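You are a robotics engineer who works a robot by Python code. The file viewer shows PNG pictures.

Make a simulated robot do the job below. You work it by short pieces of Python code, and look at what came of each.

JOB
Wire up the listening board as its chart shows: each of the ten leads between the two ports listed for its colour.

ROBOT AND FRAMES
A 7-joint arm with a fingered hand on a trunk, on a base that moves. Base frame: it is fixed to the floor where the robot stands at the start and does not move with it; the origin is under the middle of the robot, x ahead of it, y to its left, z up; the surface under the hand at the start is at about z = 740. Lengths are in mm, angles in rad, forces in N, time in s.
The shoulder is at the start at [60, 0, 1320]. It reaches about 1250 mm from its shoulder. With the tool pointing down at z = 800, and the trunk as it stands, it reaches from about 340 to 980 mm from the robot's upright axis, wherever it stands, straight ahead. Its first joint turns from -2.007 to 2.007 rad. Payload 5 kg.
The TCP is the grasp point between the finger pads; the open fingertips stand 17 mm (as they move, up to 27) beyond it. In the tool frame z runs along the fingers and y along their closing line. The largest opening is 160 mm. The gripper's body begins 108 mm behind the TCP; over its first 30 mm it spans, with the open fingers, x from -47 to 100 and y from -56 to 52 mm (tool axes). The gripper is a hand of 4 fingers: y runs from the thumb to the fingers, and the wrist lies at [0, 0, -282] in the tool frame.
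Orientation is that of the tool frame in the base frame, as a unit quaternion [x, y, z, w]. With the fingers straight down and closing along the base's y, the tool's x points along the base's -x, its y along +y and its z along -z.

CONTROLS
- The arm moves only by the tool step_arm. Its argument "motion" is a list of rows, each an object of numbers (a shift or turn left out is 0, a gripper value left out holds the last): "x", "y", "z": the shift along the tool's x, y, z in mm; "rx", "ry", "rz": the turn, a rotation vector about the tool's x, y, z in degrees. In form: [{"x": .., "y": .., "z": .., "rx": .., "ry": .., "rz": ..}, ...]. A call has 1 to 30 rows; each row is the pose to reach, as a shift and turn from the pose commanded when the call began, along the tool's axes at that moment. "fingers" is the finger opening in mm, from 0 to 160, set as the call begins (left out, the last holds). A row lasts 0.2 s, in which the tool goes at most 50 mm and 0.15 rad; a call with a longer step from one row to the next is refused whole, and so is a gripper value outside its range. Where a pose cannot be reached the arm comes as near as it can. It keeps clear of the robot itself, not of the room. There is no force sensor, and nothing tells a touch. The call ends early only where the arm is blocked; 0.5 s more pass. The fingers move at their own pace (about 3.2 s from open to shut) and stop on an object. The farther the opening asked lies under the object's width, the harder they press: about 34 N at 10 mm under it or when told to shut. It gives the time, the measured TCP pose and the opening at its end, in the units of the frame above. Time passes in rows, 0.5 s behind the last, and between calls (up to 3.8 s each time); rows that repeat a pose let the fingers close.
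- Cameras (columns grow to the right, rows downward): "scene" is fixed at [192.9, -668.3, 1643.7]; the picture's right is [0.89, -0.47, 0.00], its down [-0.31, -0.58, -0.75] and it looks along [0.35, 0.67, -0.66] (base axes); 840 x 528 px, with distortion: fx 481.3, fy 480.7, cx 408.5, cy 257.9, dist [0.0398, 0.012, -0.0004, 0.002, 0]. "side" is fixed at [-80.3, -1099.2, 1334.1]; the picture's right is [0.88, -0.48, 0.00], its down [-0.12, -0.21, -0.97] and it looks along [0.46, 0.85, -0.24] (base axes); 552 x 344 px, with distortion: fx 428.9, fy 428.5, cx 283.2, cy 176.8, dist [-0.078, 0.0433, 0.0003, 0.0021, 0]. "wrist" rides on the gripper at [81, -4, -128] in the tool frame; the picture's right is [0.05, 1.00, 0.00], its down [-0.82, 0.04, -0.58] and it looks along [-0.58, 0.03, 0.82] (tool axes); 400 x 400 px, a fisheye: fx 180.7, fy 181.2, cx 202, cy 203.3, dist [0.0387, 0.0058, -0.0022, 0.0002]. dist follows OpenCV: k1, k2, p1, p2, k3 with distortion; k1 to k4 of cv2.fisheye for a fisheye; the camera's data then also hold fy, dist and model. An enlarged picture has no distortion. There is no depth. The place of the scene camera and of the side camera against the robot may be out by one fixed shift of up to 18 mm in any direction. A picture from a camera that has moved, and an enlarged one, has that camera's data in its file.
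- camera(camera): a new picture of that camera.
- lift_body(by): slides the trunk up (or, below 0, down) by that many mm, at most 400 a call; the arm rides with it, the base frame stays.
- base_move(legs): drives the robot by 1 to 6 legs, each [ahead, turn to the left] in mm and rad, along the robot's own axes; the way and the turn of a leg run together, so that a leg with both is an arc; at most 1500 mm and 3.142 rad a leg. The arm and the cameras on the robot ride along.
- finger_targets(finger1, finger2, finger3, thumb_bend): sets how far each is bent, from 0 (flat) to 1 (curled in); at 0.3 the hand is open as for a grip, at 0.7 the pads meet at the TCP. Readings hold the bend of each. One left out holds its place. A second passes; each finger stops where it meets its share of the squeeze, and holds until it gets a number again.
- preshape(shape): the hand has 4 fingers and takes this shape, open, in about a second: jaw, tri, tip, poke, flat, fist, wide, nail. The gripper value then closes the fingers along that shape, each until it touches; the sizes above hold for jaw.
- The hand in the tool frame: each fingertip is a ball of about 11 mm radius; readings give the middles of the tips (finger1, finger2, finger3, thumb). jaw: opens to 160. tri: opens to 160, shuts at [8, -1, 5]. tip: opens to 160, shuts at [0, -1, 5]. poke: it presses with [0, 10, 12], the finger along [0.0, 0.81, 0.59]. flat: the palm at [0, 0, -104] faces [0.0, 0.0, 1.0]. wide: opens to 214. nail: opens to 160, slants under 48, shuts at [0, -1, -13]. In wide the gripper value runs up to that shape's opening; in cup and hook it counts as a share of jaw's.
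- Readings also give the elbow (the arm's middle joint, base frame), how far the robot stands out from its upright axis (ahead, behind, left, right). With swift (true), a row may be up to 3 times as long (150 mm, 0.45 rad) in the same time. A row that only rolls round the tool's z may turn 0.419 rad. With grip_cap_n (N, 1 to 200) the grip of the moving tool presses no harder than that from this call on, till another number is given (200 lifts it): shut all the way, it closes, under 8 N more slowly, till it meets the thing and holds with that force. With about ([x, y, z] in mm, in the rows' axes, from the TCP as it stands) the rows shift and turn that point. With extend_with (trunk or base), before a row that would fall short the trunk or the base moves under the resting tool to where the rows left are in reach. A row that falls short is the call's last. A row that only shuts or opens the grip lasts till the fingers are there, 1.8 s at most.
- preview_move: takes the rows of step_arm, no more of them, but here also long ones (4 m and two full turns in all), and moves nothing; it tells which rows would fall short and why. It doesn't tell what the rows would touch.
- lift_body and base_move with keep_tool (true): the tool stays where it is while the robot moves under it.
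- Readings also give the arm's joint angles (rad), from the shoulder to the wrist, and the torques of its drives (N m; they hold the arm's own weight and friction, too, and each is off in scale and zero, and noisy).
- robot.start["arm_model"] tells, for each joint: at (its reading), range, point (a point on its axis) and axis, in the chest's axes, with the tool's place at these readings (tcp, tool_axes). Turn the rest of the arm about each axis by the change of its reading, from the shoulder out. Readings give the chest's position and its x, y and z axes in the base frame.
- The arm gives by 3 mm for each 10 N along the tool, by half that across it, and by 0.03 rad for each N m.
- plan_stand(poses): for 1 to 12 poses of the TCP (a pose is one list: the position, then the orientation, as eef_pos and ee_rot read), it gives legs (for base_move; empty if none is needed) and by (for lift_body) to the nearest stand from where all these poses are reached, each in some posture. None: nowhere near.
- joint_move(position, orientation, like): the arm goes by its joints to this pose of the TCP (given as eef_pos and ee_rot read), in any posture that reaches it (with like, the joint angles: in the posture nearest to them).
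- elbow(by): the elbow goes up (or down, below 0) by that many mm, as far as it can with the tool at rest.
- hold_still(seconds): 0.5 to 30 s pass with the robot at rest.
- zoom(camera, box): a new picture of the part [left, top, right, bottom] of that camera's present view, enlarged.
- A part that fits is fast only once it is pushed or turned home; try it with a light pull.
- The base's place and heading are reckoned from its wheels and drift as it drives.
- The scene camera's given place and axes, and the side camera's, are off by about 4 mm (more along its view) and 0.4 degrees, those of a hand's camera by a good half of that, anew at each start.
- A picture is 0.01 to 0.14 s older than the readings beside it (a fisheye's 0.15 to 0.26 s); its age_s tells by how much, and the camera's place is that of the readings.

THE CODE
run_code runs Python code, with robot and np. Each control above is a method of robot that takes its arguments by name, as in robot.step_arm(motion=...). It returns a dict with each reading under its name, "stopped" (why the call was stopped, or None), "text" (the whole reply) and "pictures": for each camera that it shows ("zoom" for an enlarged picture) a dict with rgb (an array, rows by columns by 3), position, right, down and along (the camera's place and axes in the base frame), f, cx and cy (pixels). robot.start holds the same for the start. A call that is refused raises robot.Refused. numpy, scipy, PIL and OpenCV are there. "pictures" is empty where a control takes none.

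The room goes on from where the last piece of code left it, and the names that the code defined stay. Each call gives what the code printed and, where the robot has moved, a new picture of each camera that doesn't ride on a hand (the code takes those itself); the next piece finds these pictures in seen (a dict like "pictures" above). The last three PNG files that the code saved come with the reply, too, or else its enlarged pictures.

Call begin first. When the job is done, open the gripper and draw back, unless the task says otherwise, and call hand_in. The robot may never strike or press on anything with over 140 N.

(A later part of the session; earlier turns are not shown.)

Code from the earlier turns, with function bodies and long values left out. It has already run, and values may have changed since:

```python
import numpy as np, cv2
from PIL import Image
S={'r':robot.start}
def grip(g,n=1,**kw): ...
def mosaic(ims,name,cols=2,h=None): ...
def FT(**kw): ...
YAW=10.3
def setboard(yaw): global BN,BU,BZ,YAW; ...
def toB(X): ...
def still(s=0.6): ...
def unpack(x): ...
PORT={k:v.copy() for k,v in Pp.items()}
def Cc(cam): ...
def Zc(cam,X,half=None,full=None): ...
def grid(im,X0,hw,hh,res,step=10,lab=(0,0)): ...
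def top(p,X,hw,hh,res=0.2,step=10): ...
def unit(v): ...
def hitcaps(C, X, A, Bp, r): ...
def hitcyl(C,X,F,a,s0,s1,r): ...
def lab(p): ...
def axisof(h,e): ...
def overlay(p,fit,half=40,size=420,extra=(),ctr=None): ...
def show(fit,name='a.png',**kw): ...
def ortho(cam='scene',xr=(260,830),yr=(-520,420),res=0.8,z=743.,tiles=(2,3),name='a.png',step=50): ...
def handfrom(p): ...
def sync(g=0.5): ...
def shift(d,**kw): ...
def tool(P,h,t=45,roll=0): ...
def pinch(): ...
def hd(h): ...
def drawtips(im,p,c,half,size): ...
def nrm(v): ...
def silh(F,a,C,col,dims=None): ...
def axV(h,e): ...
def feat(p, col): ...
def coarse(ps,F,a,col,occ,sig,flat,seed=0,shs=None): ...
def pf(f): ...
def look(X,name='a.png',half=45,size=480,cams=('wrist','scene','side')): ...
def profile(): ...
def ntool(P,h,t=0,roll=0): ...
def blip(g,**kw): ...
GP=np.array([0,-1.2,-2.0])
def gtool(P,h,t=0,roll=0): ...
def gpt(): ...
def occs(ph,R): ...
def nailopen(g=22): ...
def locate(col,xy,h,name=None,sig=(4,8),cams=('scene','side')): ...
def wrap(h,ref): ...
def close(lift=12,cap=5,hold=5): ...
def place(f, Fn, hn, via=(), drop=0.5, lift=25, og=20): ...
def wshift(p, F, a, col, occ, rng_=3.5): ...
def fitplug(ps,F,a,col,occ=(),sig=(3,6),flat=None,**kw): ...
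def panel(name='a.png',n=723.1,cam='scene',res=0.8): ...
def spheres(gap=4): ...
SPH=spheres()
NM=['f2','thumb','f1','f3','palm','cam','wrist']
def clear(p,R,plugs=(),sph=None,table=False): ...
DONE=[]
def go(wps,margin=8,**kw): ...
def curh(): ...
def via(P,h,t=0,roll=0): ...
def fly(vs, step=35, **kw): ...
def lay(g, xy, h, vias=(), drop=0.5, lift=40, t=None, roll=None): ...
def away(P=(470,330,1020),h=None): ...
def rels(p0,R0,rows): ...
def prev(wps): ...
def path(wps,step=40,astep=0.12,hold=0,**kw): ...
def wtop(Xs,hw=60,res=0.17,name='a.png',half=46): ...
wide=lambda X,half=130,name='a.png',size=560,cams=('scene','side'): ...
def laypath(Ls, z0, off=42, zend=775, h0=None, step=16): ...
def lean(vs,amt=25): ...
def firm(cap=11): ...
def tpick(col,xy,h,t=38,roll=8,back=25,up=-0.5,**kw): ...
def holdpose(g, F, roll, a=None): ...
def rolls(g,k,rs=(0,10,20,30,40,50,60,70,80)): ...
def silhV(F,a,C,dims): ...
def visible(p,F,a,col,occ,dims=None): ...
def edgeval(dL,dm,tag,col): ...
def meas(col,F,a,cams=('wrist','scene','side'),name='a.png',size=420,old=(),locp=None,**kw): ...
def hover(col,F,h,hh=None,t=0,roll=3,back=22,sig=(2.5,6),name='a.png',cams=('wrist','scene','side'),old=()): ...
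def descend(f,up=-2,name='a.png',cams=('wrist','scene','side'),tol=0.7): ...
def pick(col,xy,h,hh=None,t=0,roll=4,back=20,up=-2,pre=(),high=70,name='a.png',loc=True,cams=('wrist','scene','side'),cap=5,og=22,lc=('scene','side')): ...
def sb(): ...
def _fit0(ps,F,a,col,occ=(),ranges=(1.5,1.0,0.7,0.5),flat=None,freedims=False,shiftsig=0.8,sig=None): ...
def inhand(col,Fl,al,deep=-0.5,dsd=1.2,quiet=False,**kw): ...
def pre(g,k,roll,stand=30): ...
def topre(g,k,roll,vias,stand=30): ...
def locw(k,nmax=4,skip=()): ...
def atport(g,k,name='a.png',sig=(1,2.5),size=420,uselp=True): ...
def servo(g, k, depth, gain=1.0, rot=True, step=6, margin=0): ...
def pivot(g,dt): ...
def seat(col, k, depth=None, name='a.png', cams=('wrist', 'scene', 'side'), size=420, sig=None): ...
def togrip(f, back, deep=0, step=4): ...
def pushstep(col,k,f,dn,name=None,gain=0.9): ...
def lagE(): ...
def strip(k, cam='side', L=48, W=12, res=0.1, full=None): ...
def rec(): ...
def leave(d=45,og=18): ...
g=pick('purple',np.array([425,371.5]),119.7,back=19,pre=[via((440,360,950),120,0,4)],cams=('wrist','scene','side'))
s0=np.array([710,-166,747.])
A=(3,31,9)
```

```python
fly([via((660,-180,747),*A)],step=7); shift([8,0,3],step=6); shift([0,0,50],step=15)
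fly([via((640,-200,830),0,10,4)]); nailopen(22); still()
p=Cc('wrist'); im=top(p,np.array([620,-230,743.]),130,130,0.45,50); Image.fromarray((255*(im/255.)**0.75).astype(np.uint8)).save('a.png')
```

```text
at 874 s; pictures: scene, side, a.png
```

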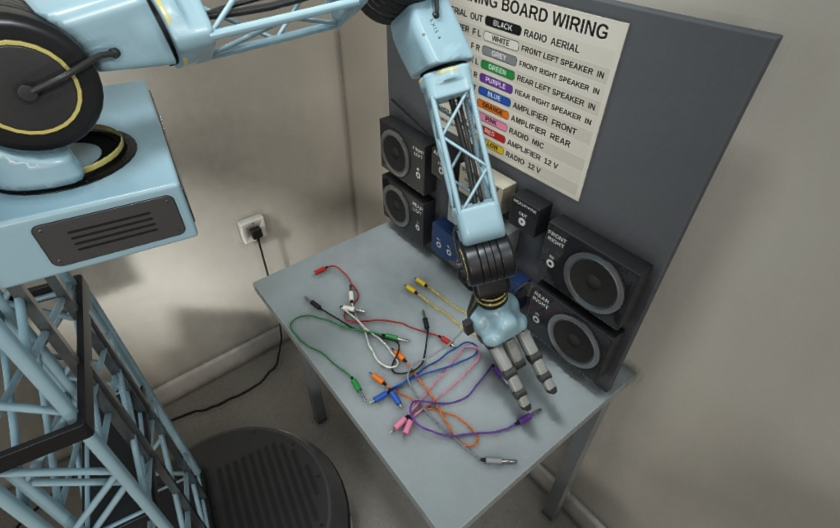

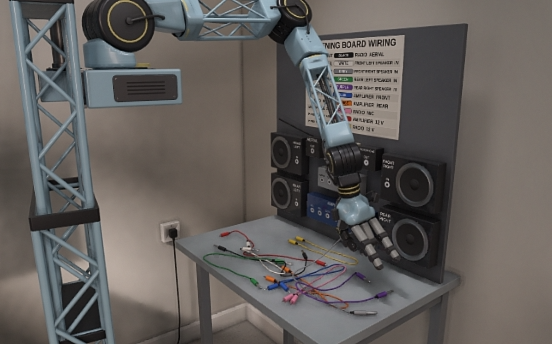

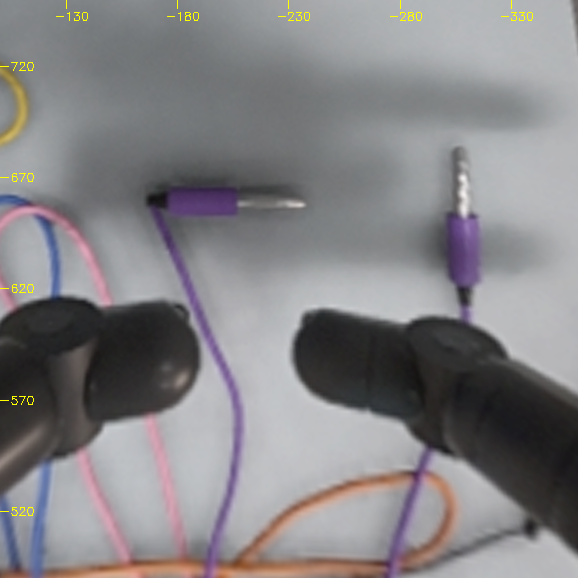

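```python
fly([via((560,-100,930),-20,0,4),via((500,100,1000),-40,0,4)]); still()
g=pick('purple',np.array([658,-206.]),-91,back=17,roll=4.5,pre=[via((600,-190,900),-91,0,4)],high=60)
lay(g,(668,-200),0,vias=[((650,-195,772),-50)],drop=0.5)
p=Cc('wrist'); im=top(p,np.array([620,-230,743.]),130,130,0.45,50); Image.fromarray((255*(im/255.)**0.75).astype(np.uint8)).save('b.png')
```

```text
purple F [ 658.6 -205.8  746.1] h -90.2 e -0.0 q ['70/78', '52/75'] sh [] sd [0.1 0.2 0.1 0.3 0.2]
Traceback (most recent call last):
  File "code105", line 2, in <module>
    g=pick('purple',np.array([658,-206.]),-91,back=17,roll=4.5,pre=[via((600,-190,900),-91,0,4)],high=60)
  File "code73", line 59, in pick
    fly(list(pre)+[via(F-hd(h)*back+[0,0,high],hh,t,roll)])
    ~~~^^^^^^^^^^^^^^^^^^^^^^^^^^^^^^^^^^^^^^^^^^^^^^^^^^^^
  File "code37", line 45, in fly
    r=go(wps,step=step,**kw); S['h']=h0; S['tr']=(t0,r0); return r
  File "code37", line 29, in go
    if c[0]<margin and c[0]<clear(*S['cmd'],DONE)[0]-0.5: raise RuntimeError('too near the board: %.1f %s'%c)
                                                          ^^^^^^^^^^^^^^^^^^^^^^^^^^^^^^^^^^^^^^^^^^^^^^^^^^^
RuntimeError: too near the board: 6.9 wrist
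at 878 s; pictures: scene, side, 2361_zoom.png, 2363_zoom.png
```

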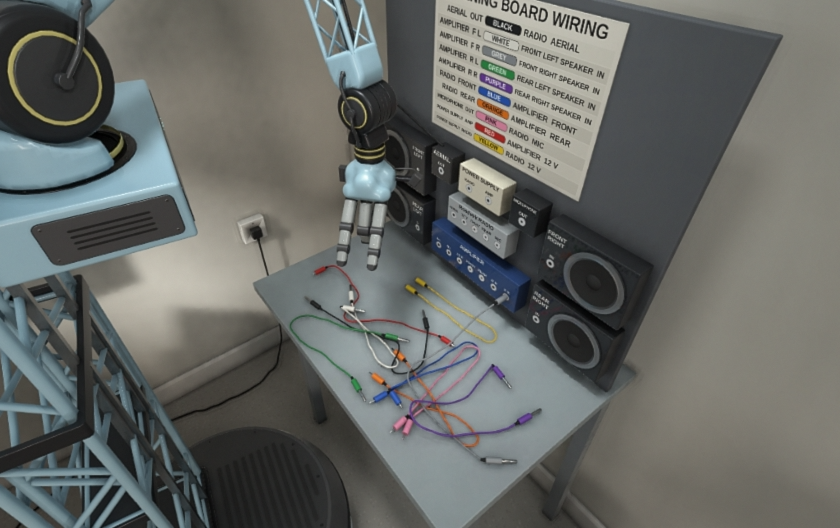

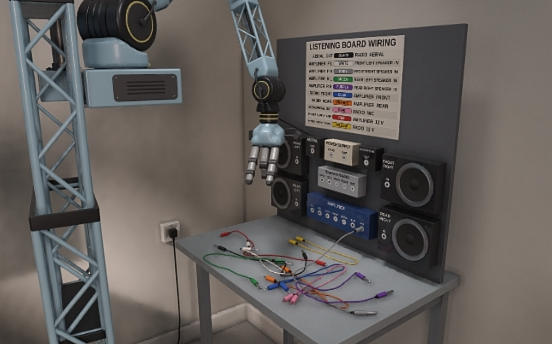

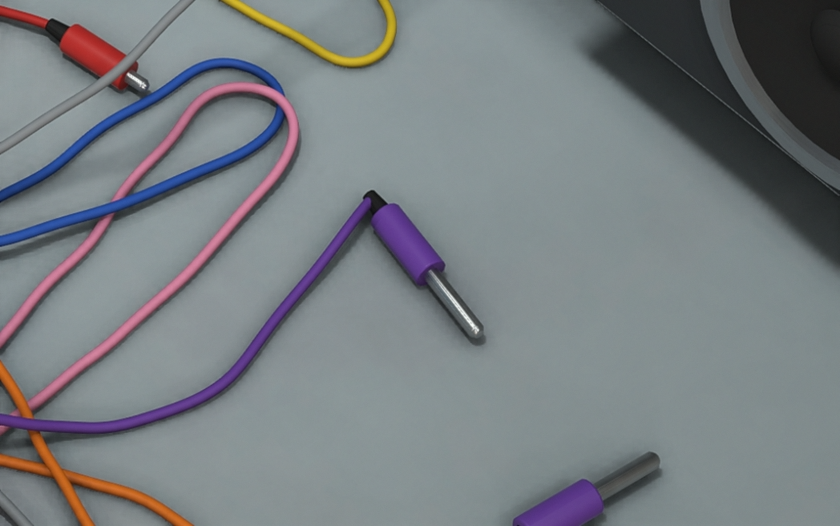

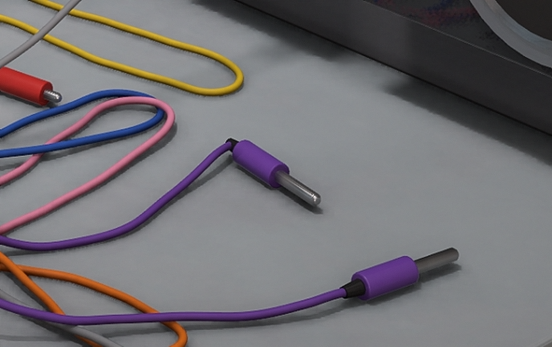

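```python
g=pick('purple',np.array([658,-206.]),-91,back=16,roll=3.5,pre=[via((600,-190,900),-91,0,4)],high=60)
lay(g,(662,-200),0,vias=[((645,-195,772),-50)],drop=0.5)
p=Cc('wrist'); im=top(p,np.array([600,-230,743.]),160,160,0.45,50); Image.fromarray((255*(im/255.)**0.75).astype(np.uint8)).save('b.png')
```

```text
purple F [ 658.6 -205.9  746.1] h -90.1 e -0.0 q ['71/77', '55/76'] sh [] sd [0.1 0.2 0.1 0.3 0.2]
purple F [ 658.5 -206.   746.1] h -90.2 e -0.0 q ['71/78', '64/77', '54/76'] sh [-1.2  0.6 -0.3] sd [0.1 0.2 0.1 0.2 0.2]
descend  [-1.1  0.   0.1] 71/78 [-0.5 -0.2 -0.1] 71/76
t 889.5 [0.15, 0.74, 0.15, 0.59] [[110, -4], [11, -11], [109, -3], [-16, -13]]
inhand: back 15.8 deep 1.3 lat -0.5 tilt 0.6 yaw -0.6 q 47/54 34/38 27/41 F [ 659.4 -206.4  757.3]
at 898 s; pictures: scene, side, a.png, b.png
```

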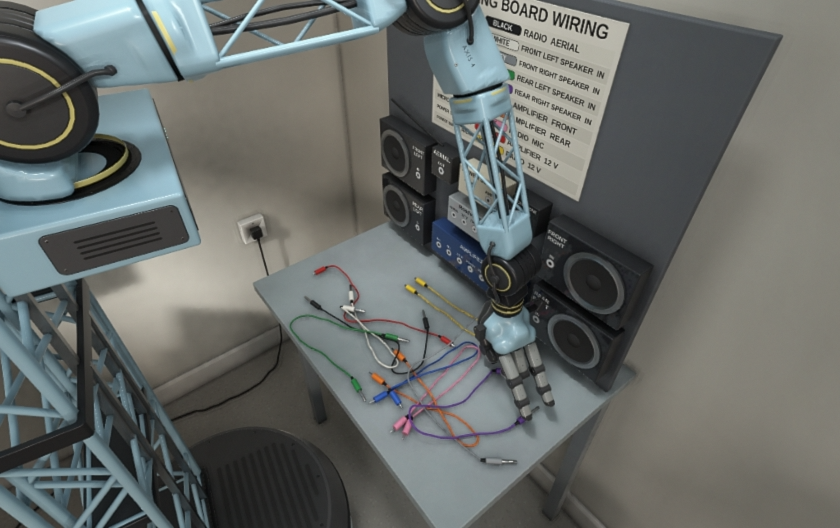

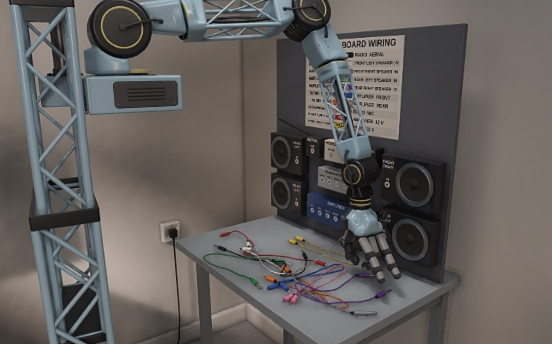

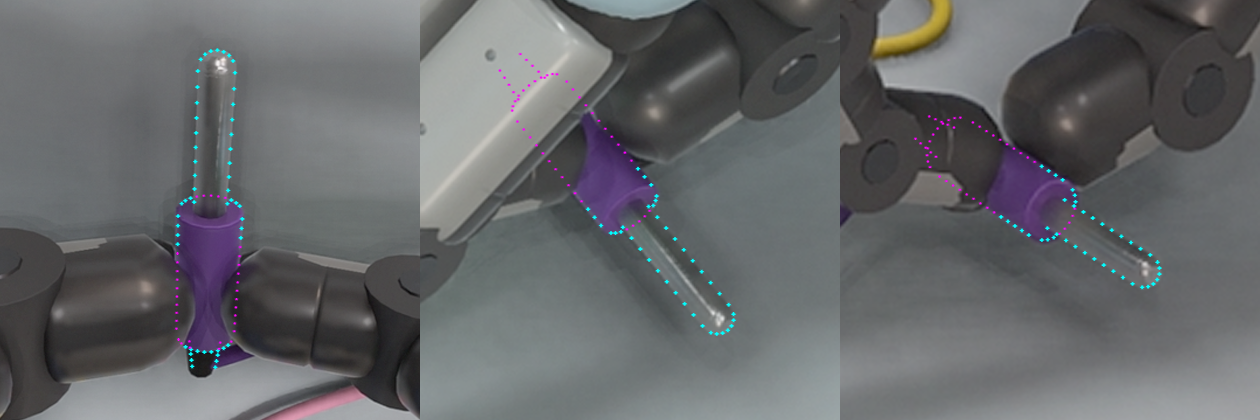

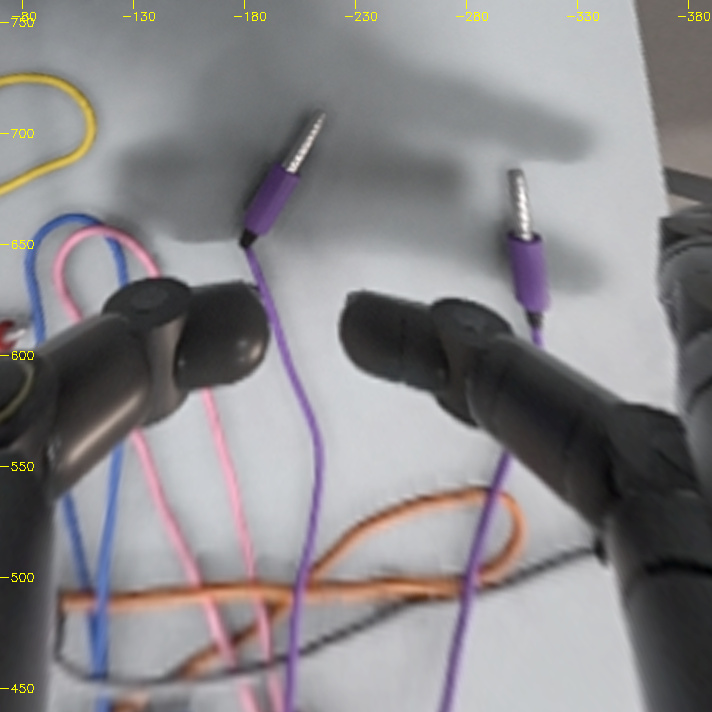

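```python
fly([via((600,-170,900),0,10,4),via((500,60,980),-10,20,4)]); still()
f=locate('purple',(683,-202),-29); pf(f)
for t,r in ((38,8),(40,7)): print(clear(*gtool(f['F']-hd(f['h'])*25,f['h'],t,r),DONE))
g=tpick('purple',f['F'][:2],f['h'],back=25,roll=7,pre=[via((600,-200,880),-29,38,7)])
rolls(g,'aRR',(50,60,65,70,75,80))
```

```text
purple F [ 682.5 -199.   746.1] h -29.9 e 0.0 q ['59/80', '57/80'] sh [] sd [0.2 0.1 0.1 0.4 0.2]
(np.float64(40.95318005974307), 'palm')
(np.float64(44.689491689545264), 'palm')
purple F [ 682.6 -199.   746.1] h -30.3 e 0.0 q ['62/80', '56/80'] sh [] sd [0.2 0.1 0.1 0.4 0.2]
purple F [ 682.5 -199.   746.1] h -30.0 e 0.0 q ['69/84', '58/80', '51/80'] sh [ 0.5  1.1 -0.3] sd [0.1 0.1 0.1 0.2 0.1]
descend  [0.4 0.5 0.3] 82/85 [0.7 0.3 0.7] 78/85
t 913.3 [0.1, 0.74, 0.1, 0.59] [[116, -10], [11, -10], [115, -8], [-17, -13]]
inhand: back 25.0 deep -0.3 lat -0.6 tilt 38.1 yaw 0.0 q 52/57 45/47 7/12 F [ 682.6 -198.2  757.7]
t 916.4 [0.02, 0.74, 0.0, 0.59] [[123, -14], [11, -10], [126, -16], [-17, -13]]
inhand: back 24.9 deep -0.4 lat -0.7 tilt 38.1 yaw 0.2 q 51/58 45/47 7/12 F [ 682.6 -198.1  757.7]
50: 16.1 f1 | 16.1 f1 | vis [24, 62]
60: 8.4 f1 | 8.4 f1 | vis [27, 64]
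65: 4.2 f1 | 4.2 f1 | vis [46, 64]
70: -0.6 f1 | -0.6 f1 | vis [62, 64]
75: -0.8 f1 | -0.8 f1 | vis [64, 65]
80: -0.8 f1 | -0.8 f1 | vis [64, 65]
at 917 s; pictures: scene, side, a.png
```

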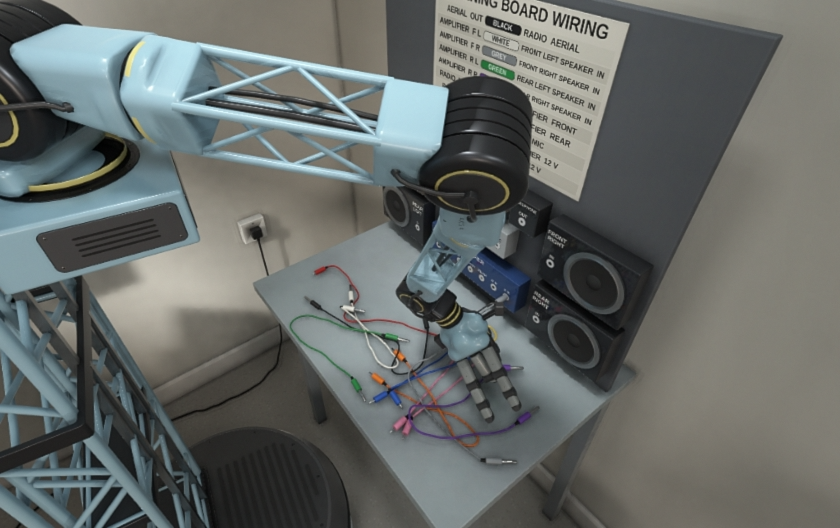

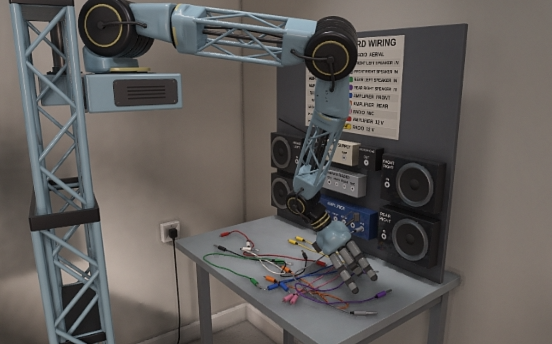

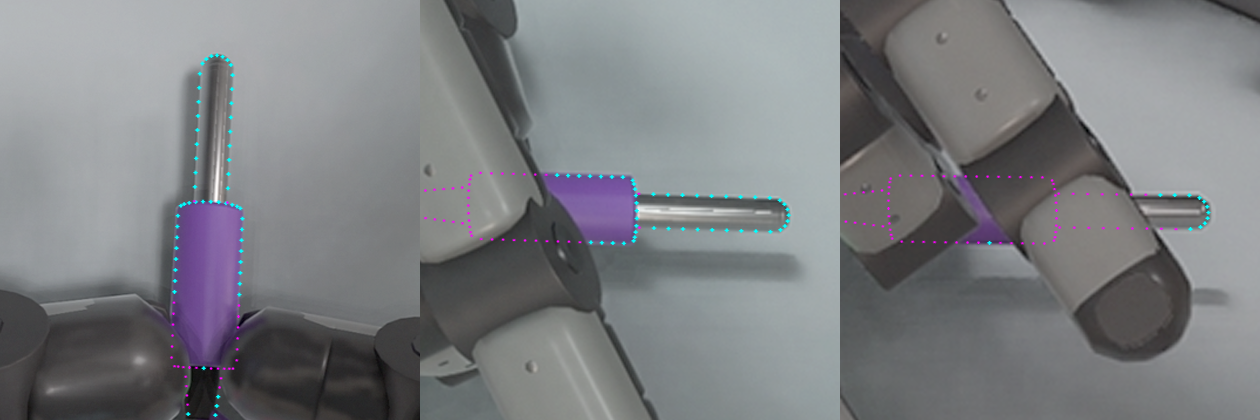

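```python
k='aRR'; col='purple'; T=g['tilt']
topre(g,k,65,[via((650,-190,805),-20,T,20),via((615,-165,880),YAW,T,55),via((610,-60,880),YAW,T,65)],stand=25)
g=atport(g,k,sig=(1.5,5))
```

```text
tip [-24.1   0.2  -0.7] front [-53.8  -0.3  -1.1] dir u 0.9 z 0.7 | back 25.1 deep -1.1 lat -0.7 tilt 37.0 yaw 0.3 q 45/58 37/42 28/59 ['aRR', 'aR', 'aF', 'RRs', 0.05]
at 924 s; pictures: scene, side, a.png
```

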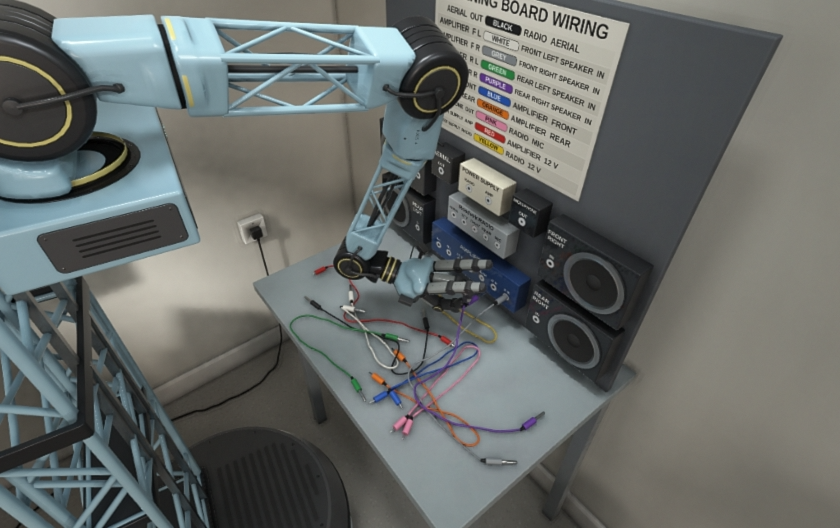

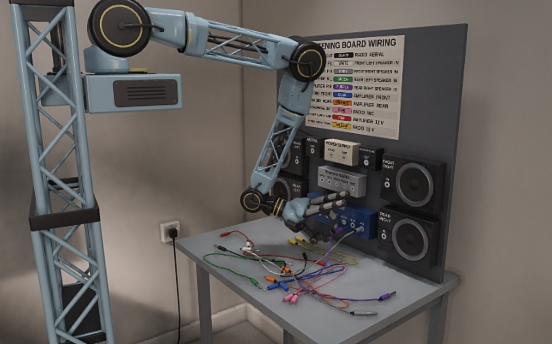

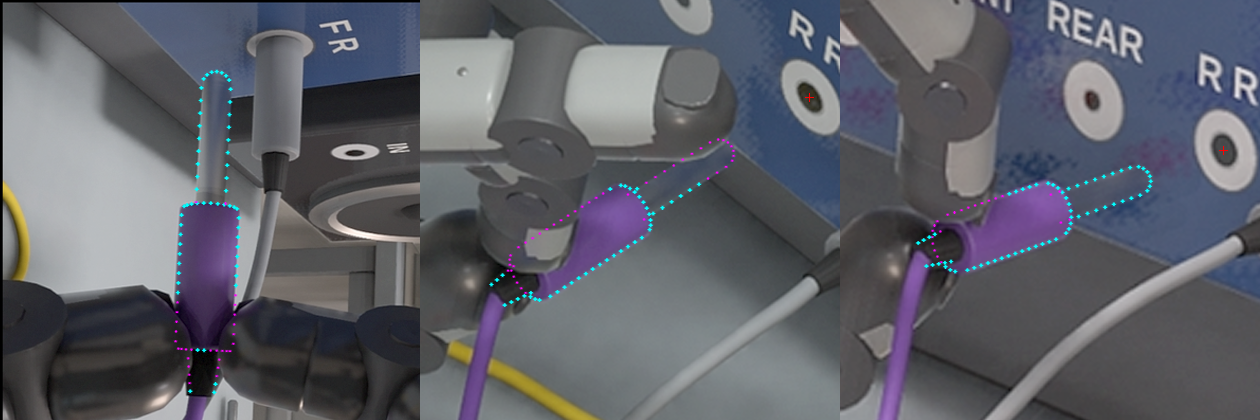

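```python
def approach(g,k,depth,tol=0.45):
    servo(g,k,-4,gain=0.9); g=atport(g,k,name=None)
    for i in range(3):
        servo(g,k,-1.5,gain=0.7,step=3); g=atport(g,k,name=None)
        if np.hypot(*g['tb'][1:])<tol: break
    else: show(g,'a.png',size=420,extra=[PORT[k]]); raise RuntimeError('not centred')
    l0=lagE()
    servo(g,k,depth,gain=0.5,rot=False,step=2.5); l1=lagE(); print('lag',(l1[0]+l1[1]-l0[0]-l0[1])/2); g=atport(g,k)
    return g
g=approach(g,k,9)
```

```text
tip [-5.4  0.1  1.2] front [-35.1   0.1   1.2] dir u 0.1 z 0.1 | back 25.2 deep -1.1 lat -0.6 tilt 36.8 yaw 0.4 q 48/58 41/50 28/54 ['aR', 'aF', 0.0]
tip [-0.1  0.5  0.6] front [-29.8   0.5   0.6] dir u -0.1 z 0.1 | back 25.2 deep -1.1 lat -0.7 tilt 36.9 yaw 0.5 q 45/55 40/47 38/57 ['aR', 'aF', 0.02]
tip [-1.6  0.1  0.5] front [-31.3   0.1   0.4] dir u -0.1 z 0.2 | back 25.2 deep -1.2 lat -0.7 tilt 36.8 yaw 0.6 q 57/58 42/48 39/57 ['aR', 'aF', 0.02]
tip [-1.6  0.   0.5] front [-31.3   0.1   0.4] dir u -0.2 z 0.2 | back 25.1 deep -1.2 lat -0.7 tilt 36.9 yaw 0.6 q 55/58 43/48 38/57 ['aR', 'aF', 0.02]
Traceback (most recent call last):
  File "code109", line 10, in <module>
    g=approach(g,k,9)
  File "code109", line 6, in approach
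    else: show(g,'a.png',size=420,extra=[PORT[k]]); raise RuntimeError('not centred')
                                                    ^^^^^^^^^^^^^^^^^^^^^^^^^^^^^^^^^
RuntimeError: not centred
at 929 s; pictures: scene, side, a.png
```

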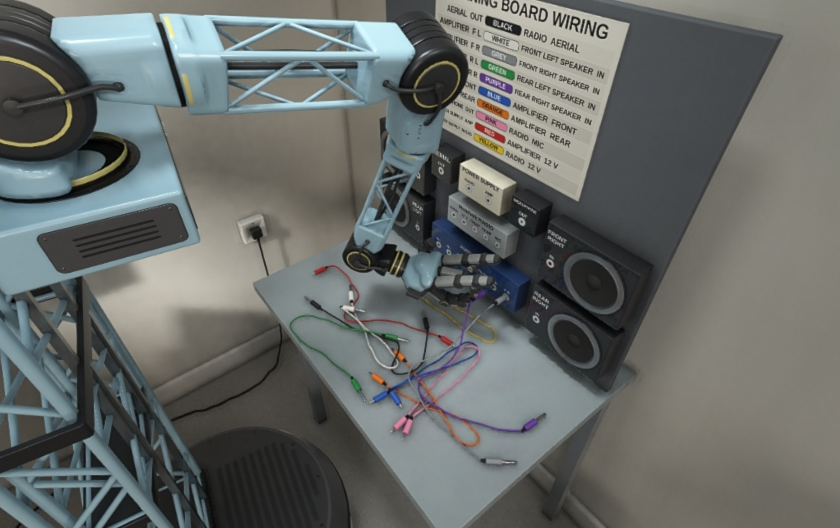

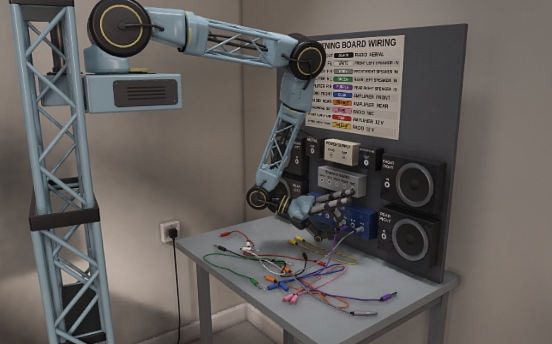

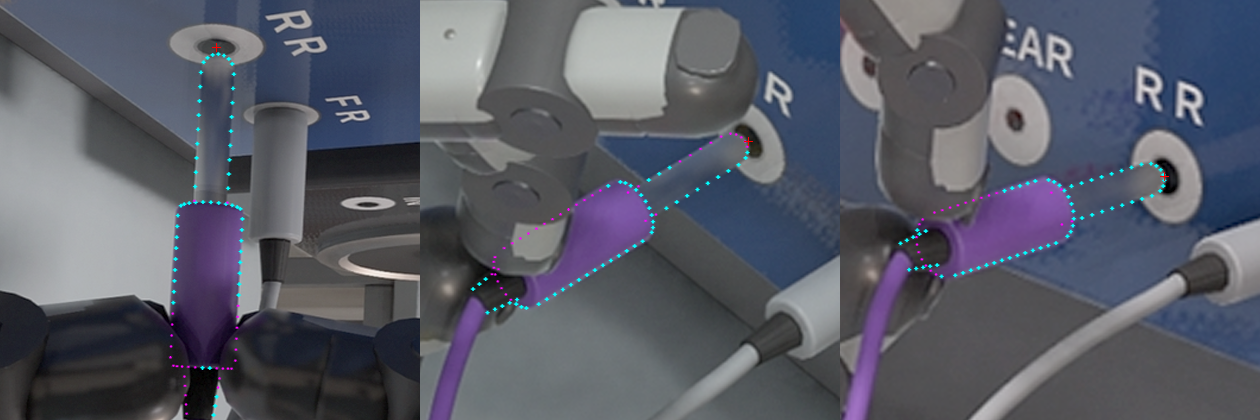

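```python
def lg(): l=lagE(); return (l[0]+l[1])/2
def approach(g,k,depth,tol=0.65):
    servo(g,k,-4,gain=0.8); g=atport(g,k,name=None)
    for i in range(4):
        servo(g,k,-2,gain=0.7,step=3); g=atport(g,k,name=None)
        if np.hypot(*g['tb'][1:])<tol: break
    else: show(g,'a.png',size=420,extra=[PORT[k]]); raise RuntimeError('not centred')
    return enter(g,k,depth)
def enter(g,k,depth):
    S['l0']=lg(); S['T0']=np.array(S['r']['joint torques'])
    servo(g,k,depth,gain=0.4,rot=False,step=2.5); print('lag',lg()-S['l0']); return atport(g,k)
g=enter(g,k,10)
```

```text
Traceback (most recent call last):
  File "code110", line 12, in <module>
    g=enter(g,k,10)
  File "code110", line 11, in enter
    servo(g,k,depth,gain=0.4,rot=False,step=2.5); print('lag',lg()-S['l0']); return atport(g,k)
    ~~~~~^^^^^^^^^^^^^^^^^^^^^^^^^^^^^^^^^^^^^^^
  File "code76", line 9, in servo
    go([(tipc+d+dR.apply(p-tipc),dR*R)],step=step,margin=margin); still()
    ~~^^^^^^^^^^^^^^^^^^^^^^^^^^^^^^^^^^^^^^^^^^^^^^^^^^^^^^^^^^
  File "code37", line 29, in go
    if c[0]<margin and c[0]<clear(*S['cmd'],DONE)[0]-0.5: raise RuntimeError('too near the board: %.1f %s'%c)
                                                          ^^^^^^^^^^^^^^^^^^^^^^^^^^^^^^^^^^^^^^^^^^^^^^^^^^^
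RuntimeError: too near the board: -0.3 f1
at 929 s; pictures: none, as the robot has not moved
```

```python
p,R=S['cmd']
for d in (0,4,8,12,20,31): print(d,clear(p+BN*d,R,DONE))
X=toB(p+R.apply(SPH[:,:3])); 
for s,x in zip(SPH,X):
    if s[4] in (2,): print(s,x)
print(toB(gpt()),S['r']['fingertips'])
```

```text
0 (np.float64(30.526219610858284), 'f1')
4 (np.float64(26.74441067774346), 'f1')
8 (np.float64(23.01407209300031), 'f1')
12 (np.float64(19.35483258799093), 'f1')
20 (np.float64(12.31409903651394), 'f1')
31 (np.float64(2.5681440068044665), 'f1')
[ 30.  125.  -15.5  10.    2. ] [ 684.6 -188.6  968.5]
[ 30.  121.6 -19.4  10.2   2. ] [ 682.2 -184.3  966.8]
[ 30.  118.2 -23.3  10.4   2. ] [ 679.8 -180.1  965. ]
[ 30.  114.8 -27.2  10.6   2. ] [ 677.4 -175.8  963.3]
[ 30.  111.4 -31.1  10.8   2. ] [ 675.  -171.6  961.5]
[ 30. 108. -35.  11.   2.] [ 672.6 -167.3  959.8]
[ 30. 108. -35.  13.   2.] [ 672.6 -167.3  959.8]
[ 30.  104.1 -39.4  13.1   2. ] [ 669.9 -162.5  957.7]
[ 30.  100.1 -43.8  13.1   2. ] [ 667.2 -157.7  955.7]
[ 30.   96.2 -48.1  13.2   2. ] [ 664.6 -152.9  953.6]
[ 30.   92.2 -52.5  13.2   2. ] [ 661.9 -148.1  951.6]
[ 30.   88.3 -56.9  13.3   2. ] [ 659.2 -143.3  949.5]
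[ 30.   84.4 -61.2  13.4   2. ] [ 656.5 -138.4  947.4]
[ 30.   80.4 -65.6  13.4   2. ] [ 653.8 -133.6  945.4]
[ 30.   76.5 -70.   13.5   2. ] [ 651.1 -128.8  943.3]
[ 30.   72.6 -74.4  13.6   2. ] [ 648.5 -124.   941.3]
[ 30.   68.6 -78.8  13.6   2. ] [ 645.8 -119.2  939.2]
[ 30.   64.7 -83.1  13.7   2. ] [ 643.1 -114.4  937.1]
[ 30.   60.8 -87.5  13.8   2. ] [ 640.4 -109.5  935.1]
[ 30.   56.8 -91.9  13.8   2. ] [ 637.7 -104.7  933. ]
[ 30.   52.9 -96.2  13.9   2. ] [635.  -99.9 931. ]
[  30.    48.9 -100.6   13.9    2. ] [632.3 -95.1 928.9]
[  30.   45. -105.   14.    2.] [629.7 -90.3 926.8]
[ 667.3 -161.4  842.1] [[29.7, 123.7, -13.5], [0.1, 11.1, -10.0], [-30.5, 125.7, -15.9], [0.3, -17.2, -13.3]]
at 929 s; pictures: none, as the robot has not moved
```

```python
_atport=atport
def atport(g,k,**kw):
    f=_atport(g,k,**kw); f['cmd']=S['cmd'][0].copy(); S['g']=f; return f
_servo=servo
def servo(g,k,depth,**kw):
    assert np.allclose(g['cmd'],S['cmd'][0]),'stale measurement'
    return _servo(g,k,depth,**kw)
g=atport(g,k,name=None); g=enter(g,k,10)
```

```text
tip [-1.6  0.1  0.5] front [-31.3   0.1   0.4] dir u -0.2 z 0.2 | back 25.2 deep -1.2 lat -0.7 tilt 36.9 yaw 0.6 q 55/58 42/48 40/57 ['aR', 'aF', 0.02]
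lag [ 0.  -0.4  0.5]
tip [10.3  0.3 -0.3] front [-19.4  -0.4   0.1] dir u 1.4 z -0.7 | back 25.2 deep -1.4 lat -0.5 tilt 35.9 yaw -0.7 q 32/45 34/44 25/51 ['aR', 'aF', 0.0]
at 931 s; pictures: scene, side, a.png
```

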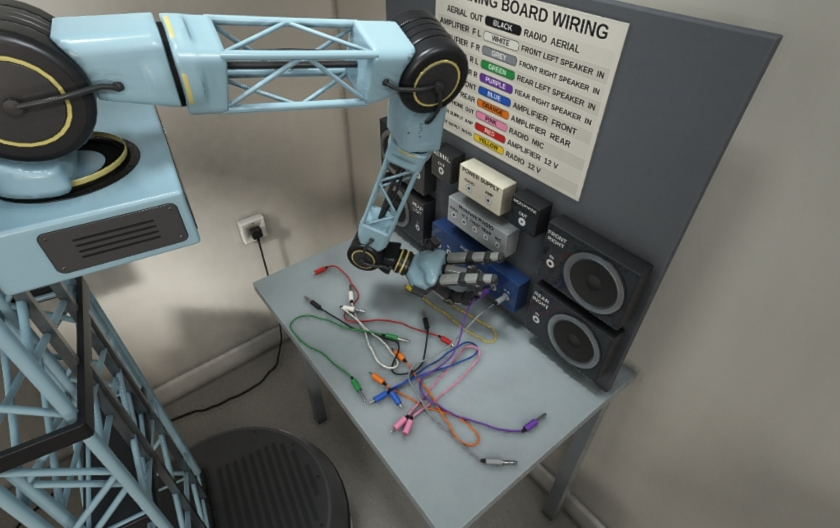

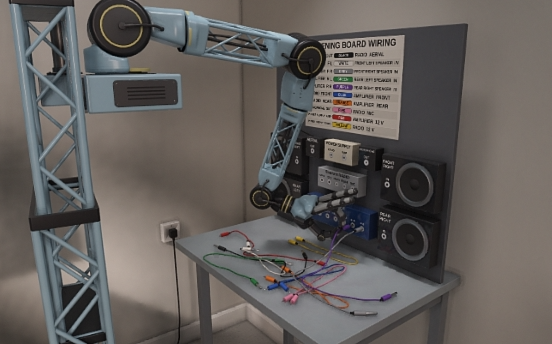

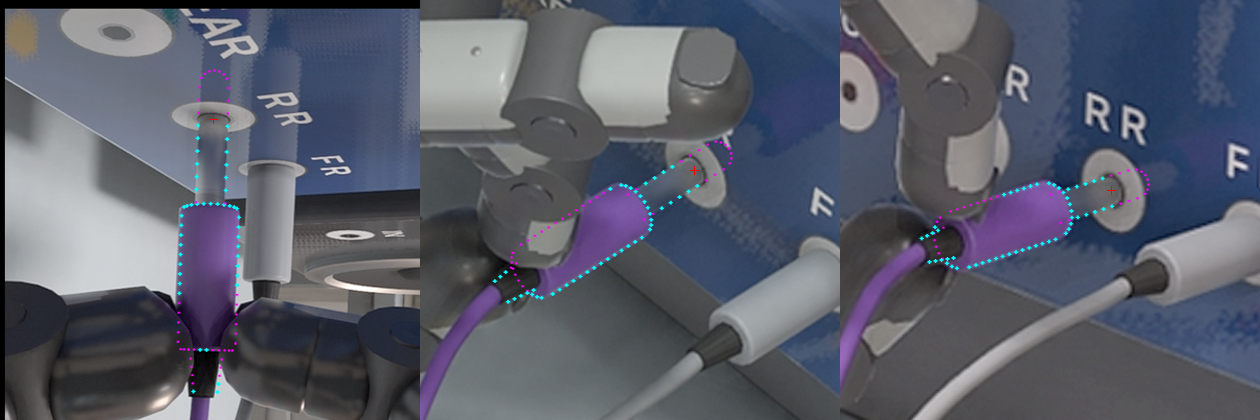

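```python
grip(0,2,grip_cap_n=30); FT(finger1=0,finger3=0); still(); sb()
def rep(f): print('   back %.1f lag'%(f['Fb'][0]-f['G'][0]),lg()-S['l0'],'dT',np.array(S['r']['joint torques'])-S['T0'])
f=seat(col,k,name=None); rep(f)
for i in range(3):
    b0=f['Fb'][0]-f['G'][0]
    shift(BN*3,step=2); still(); f=seat(col,k,name='a.png'); rep(f)
    if f['Fb'][0]-f['G'][0]<b0-1.5: break
```

```text
t 933.1 [0.01, 0.74, 0.01, 0.59] [[126, -16], [11, -10], [124, -14], [-17, -13]]
seat: gap0 19.2 front [-19.   -0.3  -0. ] dir 0.9 -0.1 40/44 36/43 25/50 grip [-44.2   0.2   1.4]
   back 25.2 lag [ 0.1 -0.4  0.4] dT [-0.  -2.2  0.9 -1.7 -0.4 -0.2  0.1]
seat: gap0 17.8 front [-17.5  -0.2  -0. ] dir 0.2 0.3 38/43 36/43 18/46 grip [-42.6   0.3   1.1]
   back 25.1 lag [-1.8 -0.4 -0.6] dT [-1.1 -2.1  0.9 -1.3 -0.8 -0.2 -0. ]
seat: gap0 15.0 front [-14.8  -0.3  -0. ] dir -0.0 0.4 37/42 31/41 17/44 grip [-39.7  -0.2   0.9]
   back 25.0 lag [-1.4 -1.2 -0.8] dT [-0.7 -2.7  1.3 -1.6 -0.8 -0.2  0.1]
seat: gap0 11.8 front [-12.1   0.   -0.3] dir -0.2 0.9 34/39 29/40 14/42 grip [-37.1   0.8   0.6]
   back 25.0 lag [-1.1  0.5 -0.8] dT [-1.8 -3.1  2.2 -2.  -1.1  0.1 -0.1]
at 937 s; pictures: scene, side, a.png
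```

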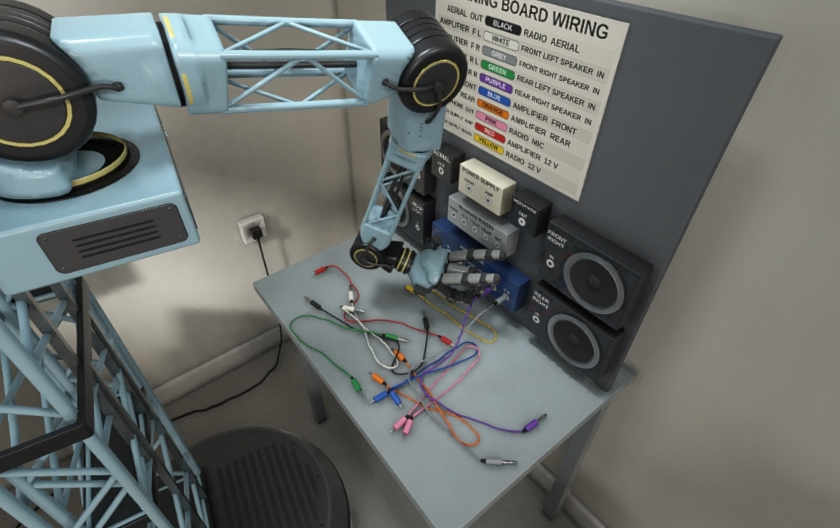

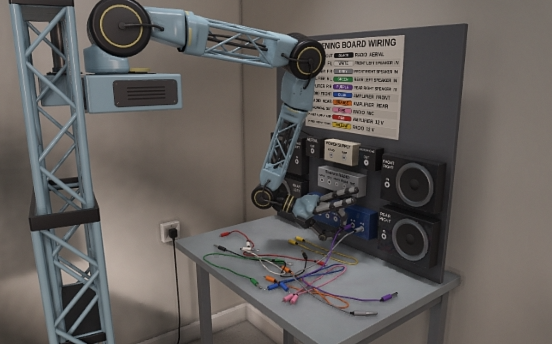

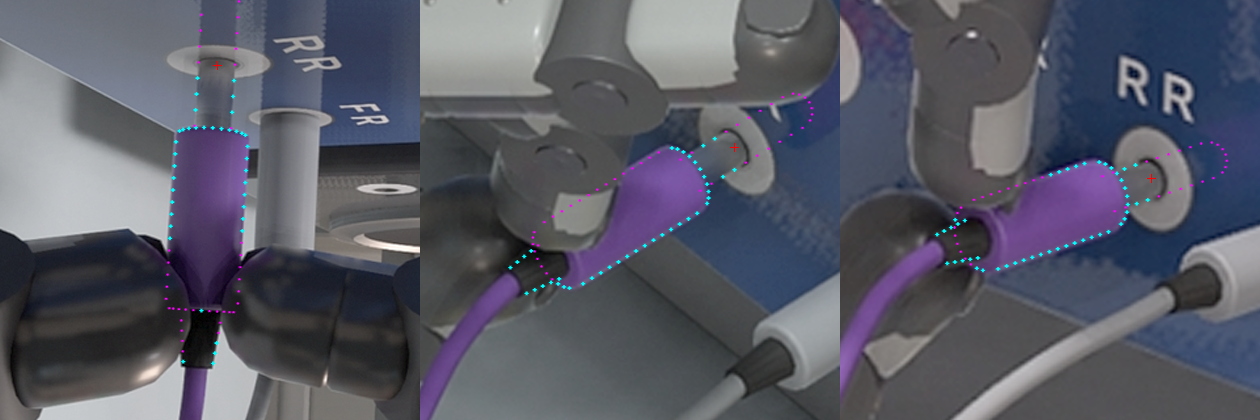

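```python
def home(col,k,f,maxlag=5,name='a.png',cams=('wrist','scene','side')):
    b0=f['Fb'][0]-f['G'][0]
    for i in range(14):
        gap=-f['Fb'][0]; l=lg()-S['l0']
        if l[0]<-maxlag or f['Fb'][0]-f['G'][0]<b0-2.5: break
        dn=min(4,max(2,gap*0.5)); e=toB(f['F']-f['a']*b0-PORT[k]) if gap>4 else np.zeros(3); e=np.where(np.abs(e)>0.6,e,0)
        shift(BN*dn-0.5*(BU*e[1]+BZ*e[2]),step=2); still(); f=seat(col,k,name=name,cams=cams); rep(f)
    mosaic([strip(k,'side'),strip(k,'scene')],'b.png',2)
    return f
f=home(col,k,f)
```

```text
seat: gap0 10.5 front [-10.7   0.2  -0. ] dir 0.0 0.5 36/39 28/39 16/42 grip [-35.1   1.2   1.1]
   back 24.4 lag [-3.8  0.6 -0.6] dT [-1.7 -5.5  2.4 -3.5 -1.7 -0.2  0.1]
seat: gap0 10.8 front [-10.6  -0.3   0.2] dir 0.5 0.6 34/39 29/41 20/46 grip [-29.9   1.9   2.1]
   back 19.4 lag [-2.5  1.3 -0. ] dT [-1.  -2.3  1.3 -2.  -0.9 -0.1  0. ]
at 940 s; pictures: scene, side, a.png, b.png
```

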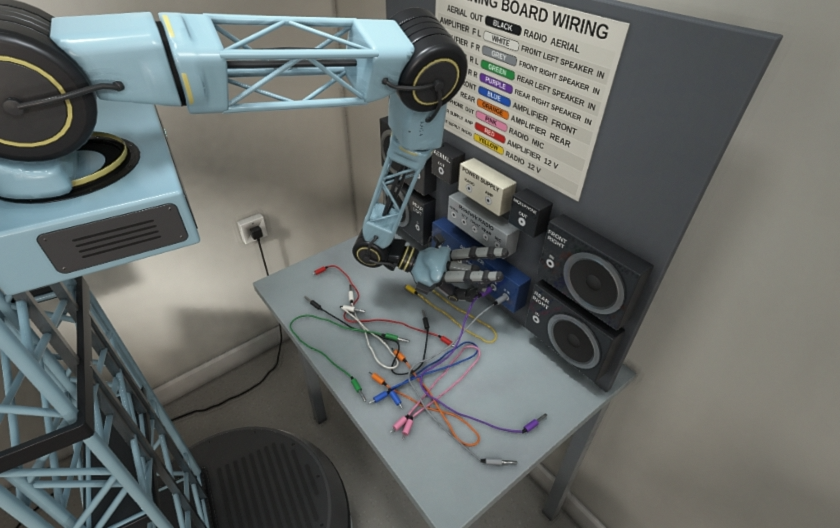

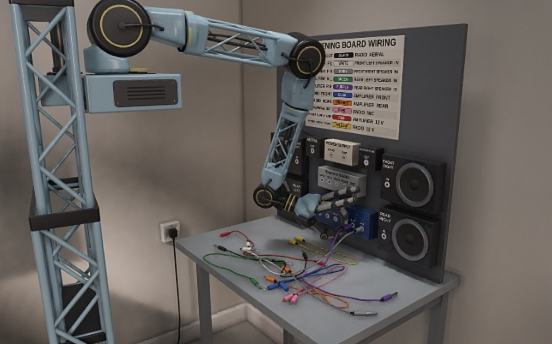

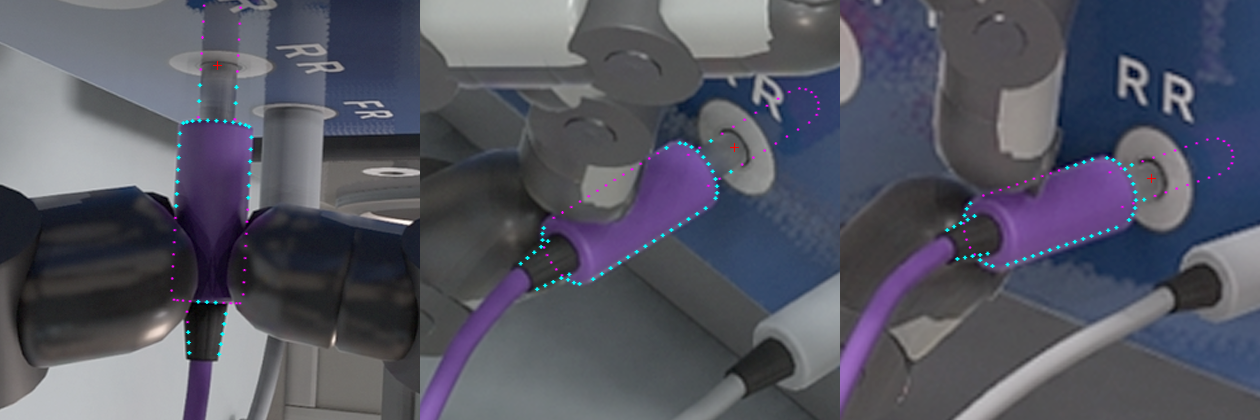

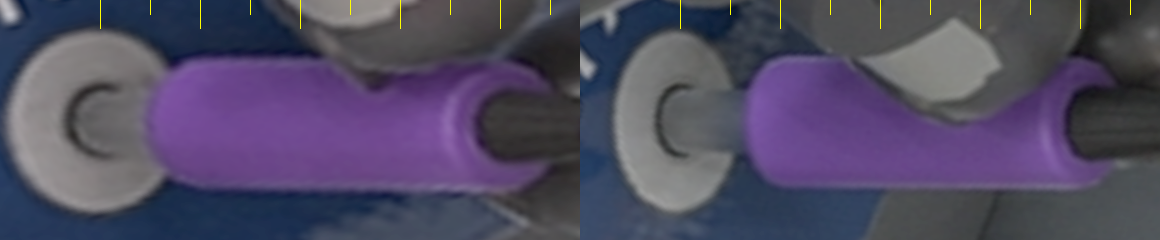

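```python
def regrip(col,k,back=36.5,og=14,cap=25,cams=('wrist','scene','side')):
    l=lg()-S['l0']
    if l[0]<-1.5: shift(BN*(l[0]+0.7),step=2)
    grip(og,1,grip_cap_n=200); still(); f=seat(col,k,name=None,cams=cams)
    for i in range(3):
        ph,R=f['hand']; ax=unit(f['a']+BN); Tg=PORT[k]+BN*f['Fb'][0]-ax*back-R.apply([0,-0.4,0]); d=Tg-(ph+R.apply(GP))
        if i and np.abs(d).max()<0.7: break
        shift(d*(1 if i==0 else 0.8),step=4); still(); f=seat(col,k,name=None,cams=cams)
    S['l0']=lg(); S['T0']=np.array(S['r']['joint torques'])
    grip(0,2,grip_cap_n=6); grip(0,1,grip_cap_n=cap); FT(finger1=0,finger3=0); still(); sb(); f=seat(col,k,name='a.png',cams=cams); rep(f); return f
f=regrip(col,k)
```

```text
seat: gap0 10.2 front [-10.3  -0.1   0.4] dir 0.5 -0.2 46/55 29/44 19/55 grip [-29.6   1.9   2.7]
seat: gap0 9.2 front [-9.9  0.3 -0.2] dir 0.4 -0.0 46/63 28/36 25/52 grip [-47.    0.5  -0.3]
seat: gap0 10.5 front [-10.4  -0.1   0.1] dir 0.0 0.0 45/63 15/24 25/50 grip [-46.4  -1.   -0.5]
seat: gap0 10.0 front [-10.2   0.1   0.1] dir 0.1 0.3 44/63 27/36 25/53 grip [-47.    0.3   0.4]
t 950.2 [0.03, 0.75, 0.0, 0.85] [[122, -12], [9, -12], [126, -16], [-12, -13]]
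seat: gap0 10.0 front [-10.1  -0.3  -0.1] dir 0.5 0.4 39/46 29/39 27/47 grip [-47.2   0.4   0.3]
   back 37.1 lag [-0.3  0.  -0.1] dT [-0.3 -2.6  0.9 -0.2 -0.5 -0.4 -0. ]
at 950 s; pictures: scene, side, a.png
```

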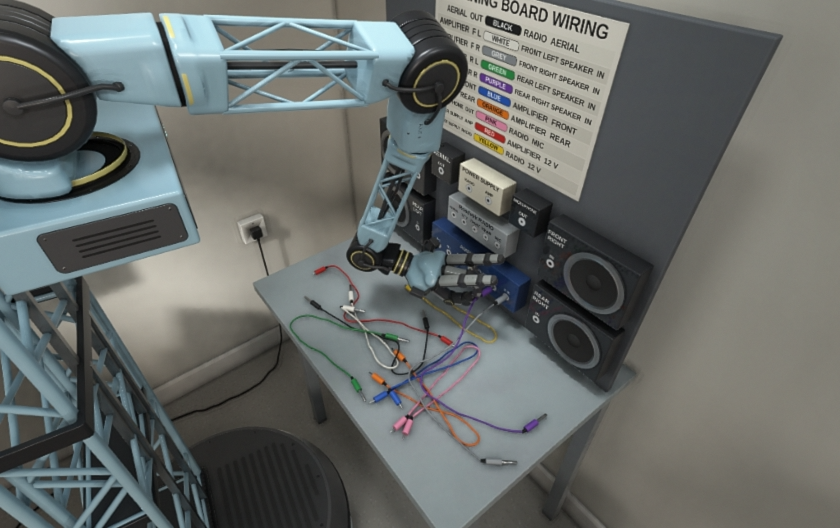

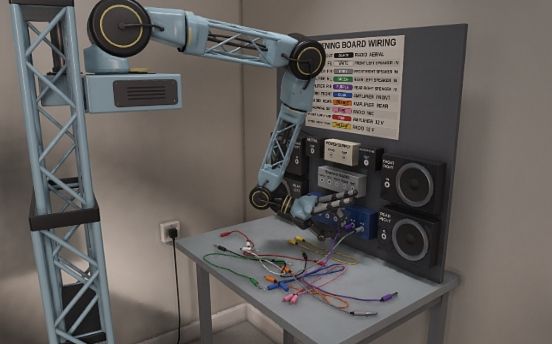

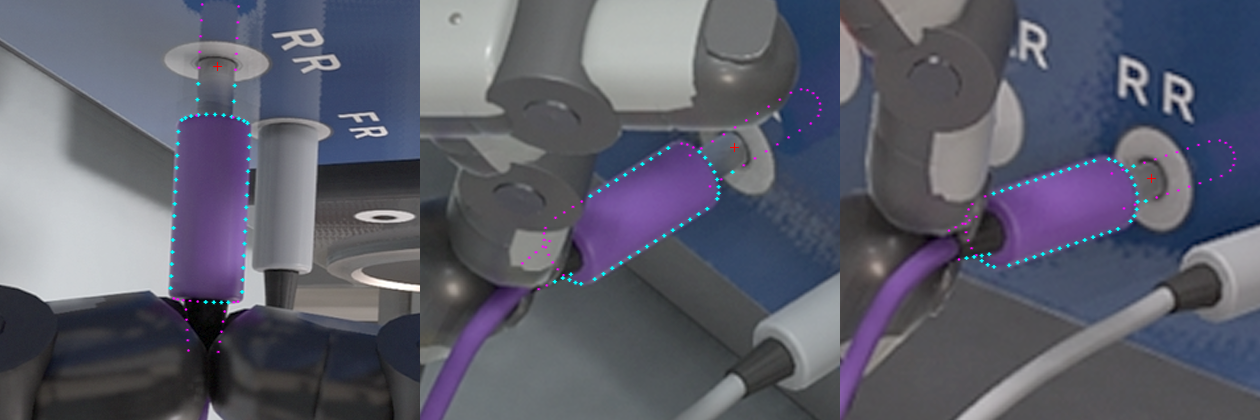

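```python
def home(col,k,f,maxlag=6.5,name='a.png',cams=('wrist','scene','side')):
    b0=f['Fb'][0]-f['G'][0]
    for i in range(14):
        gap=-f['Fb'][0]; l=lg()-S['l0']
        if l[0]<-(maxlag if gap<1 else maxlag+3) or f['Fb'][0]-f['G'][0]<min(b0-2.5,30): break
        dn=min(3.5,max(2.2,gap*0.5)); e=toB(f['F']-f['a']*b0-PORT[k]) if gap>4 else np.zeros(3); e=np.where(np.abs(e)>0.8,e,0)
        shift(BN*dn-0.5*(BU*e[1]+BZ*e[2]),step=2); still(); f=seat(col,k,name=name,cams=cams); rep(f)
    mosaic([strip(k,'side'),strip(k,'scene')],'b.png',2)
    return f
f=home(col,k,f)
```

```text
seat: gap0 9.8 front [-9.8 -0.2 -0.2] dir 0.5 -0.1 40/47 29/40 23/47 grip [-46.8   0.7   0.5]
   back 37.1 lag [-3.5  0.1  0.3] dT [-0.1 -5.6  1.5 -3.8 -1.9 -0.7  0. ]
seat: gap0 8.8 front [-9.   0.1 -0.1] dir -0.1 -0.4 41/46 28/38 23/48 grip [-45.6   0.2   0.3]
   back 36.6 lag [-5.9  0.4  0.4] dT [-1.3 -8.   1.6 -5.7 -2.5 -0.9 -0.1]
seat: gap0 3.5 front [-3.3 -0.   0.3] dir -0.2 -0.3 37/43 27/35 18/46 grip [-39.8   0.1   0.7]
   back 36.5 lag [-3.6  0.7 -0. ] dT [-1.1 -6.7  0.9 -3.3 -1.9 -0.6 -0. ]
seat: gap0 1.0 front [-1.  -0.3  0.3] dir 0.8 -0.1 36/42 25/32 21/45 grip [-37.4  -1.2   0.4]
   back 36.4 lag [-2.3 -0.7  0.3] dT [-0.8 -7.2  1.2 -4.2 -1.9 -0.7  0. ]
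seat: gap0 1.0 front [ 0.2  0.  -0. ] dir 0.4 0.3 28/31 17/28 11/35 grip [-37.6   0.1   0.1]
   back 37.8 lag [-3.9  0.8  0.2] dT [-1.6 -6.5  1.4 -5.1 -2.3 -0.5  0. ]
seat: gap0 1.0 front [ 0.3  0.1 -0.1] dir 0.1 0.4 27/30 19/28 11/35 grip [-37.5   0.4  -0.1]
   back 37.8 lag [-5.9  1.   0. ] dT [-3.6 -9.4  3.2 -7.  -3.9 -0.5 -0.1]
seat: gap0 1.0 front [ 0.5  0.1 -0.1] dir -0.0 0.4 27/30 16/27 12/34 grip [-37.1   0.2  -0.2]
   back 37.5 lag [-7.7  0.8  0.2] dT [ -4.  -14.1   3.   -9.4  -5.2  -1.1   0. ]
at 959 s; pictures: scene, side, a.png, b.png
```

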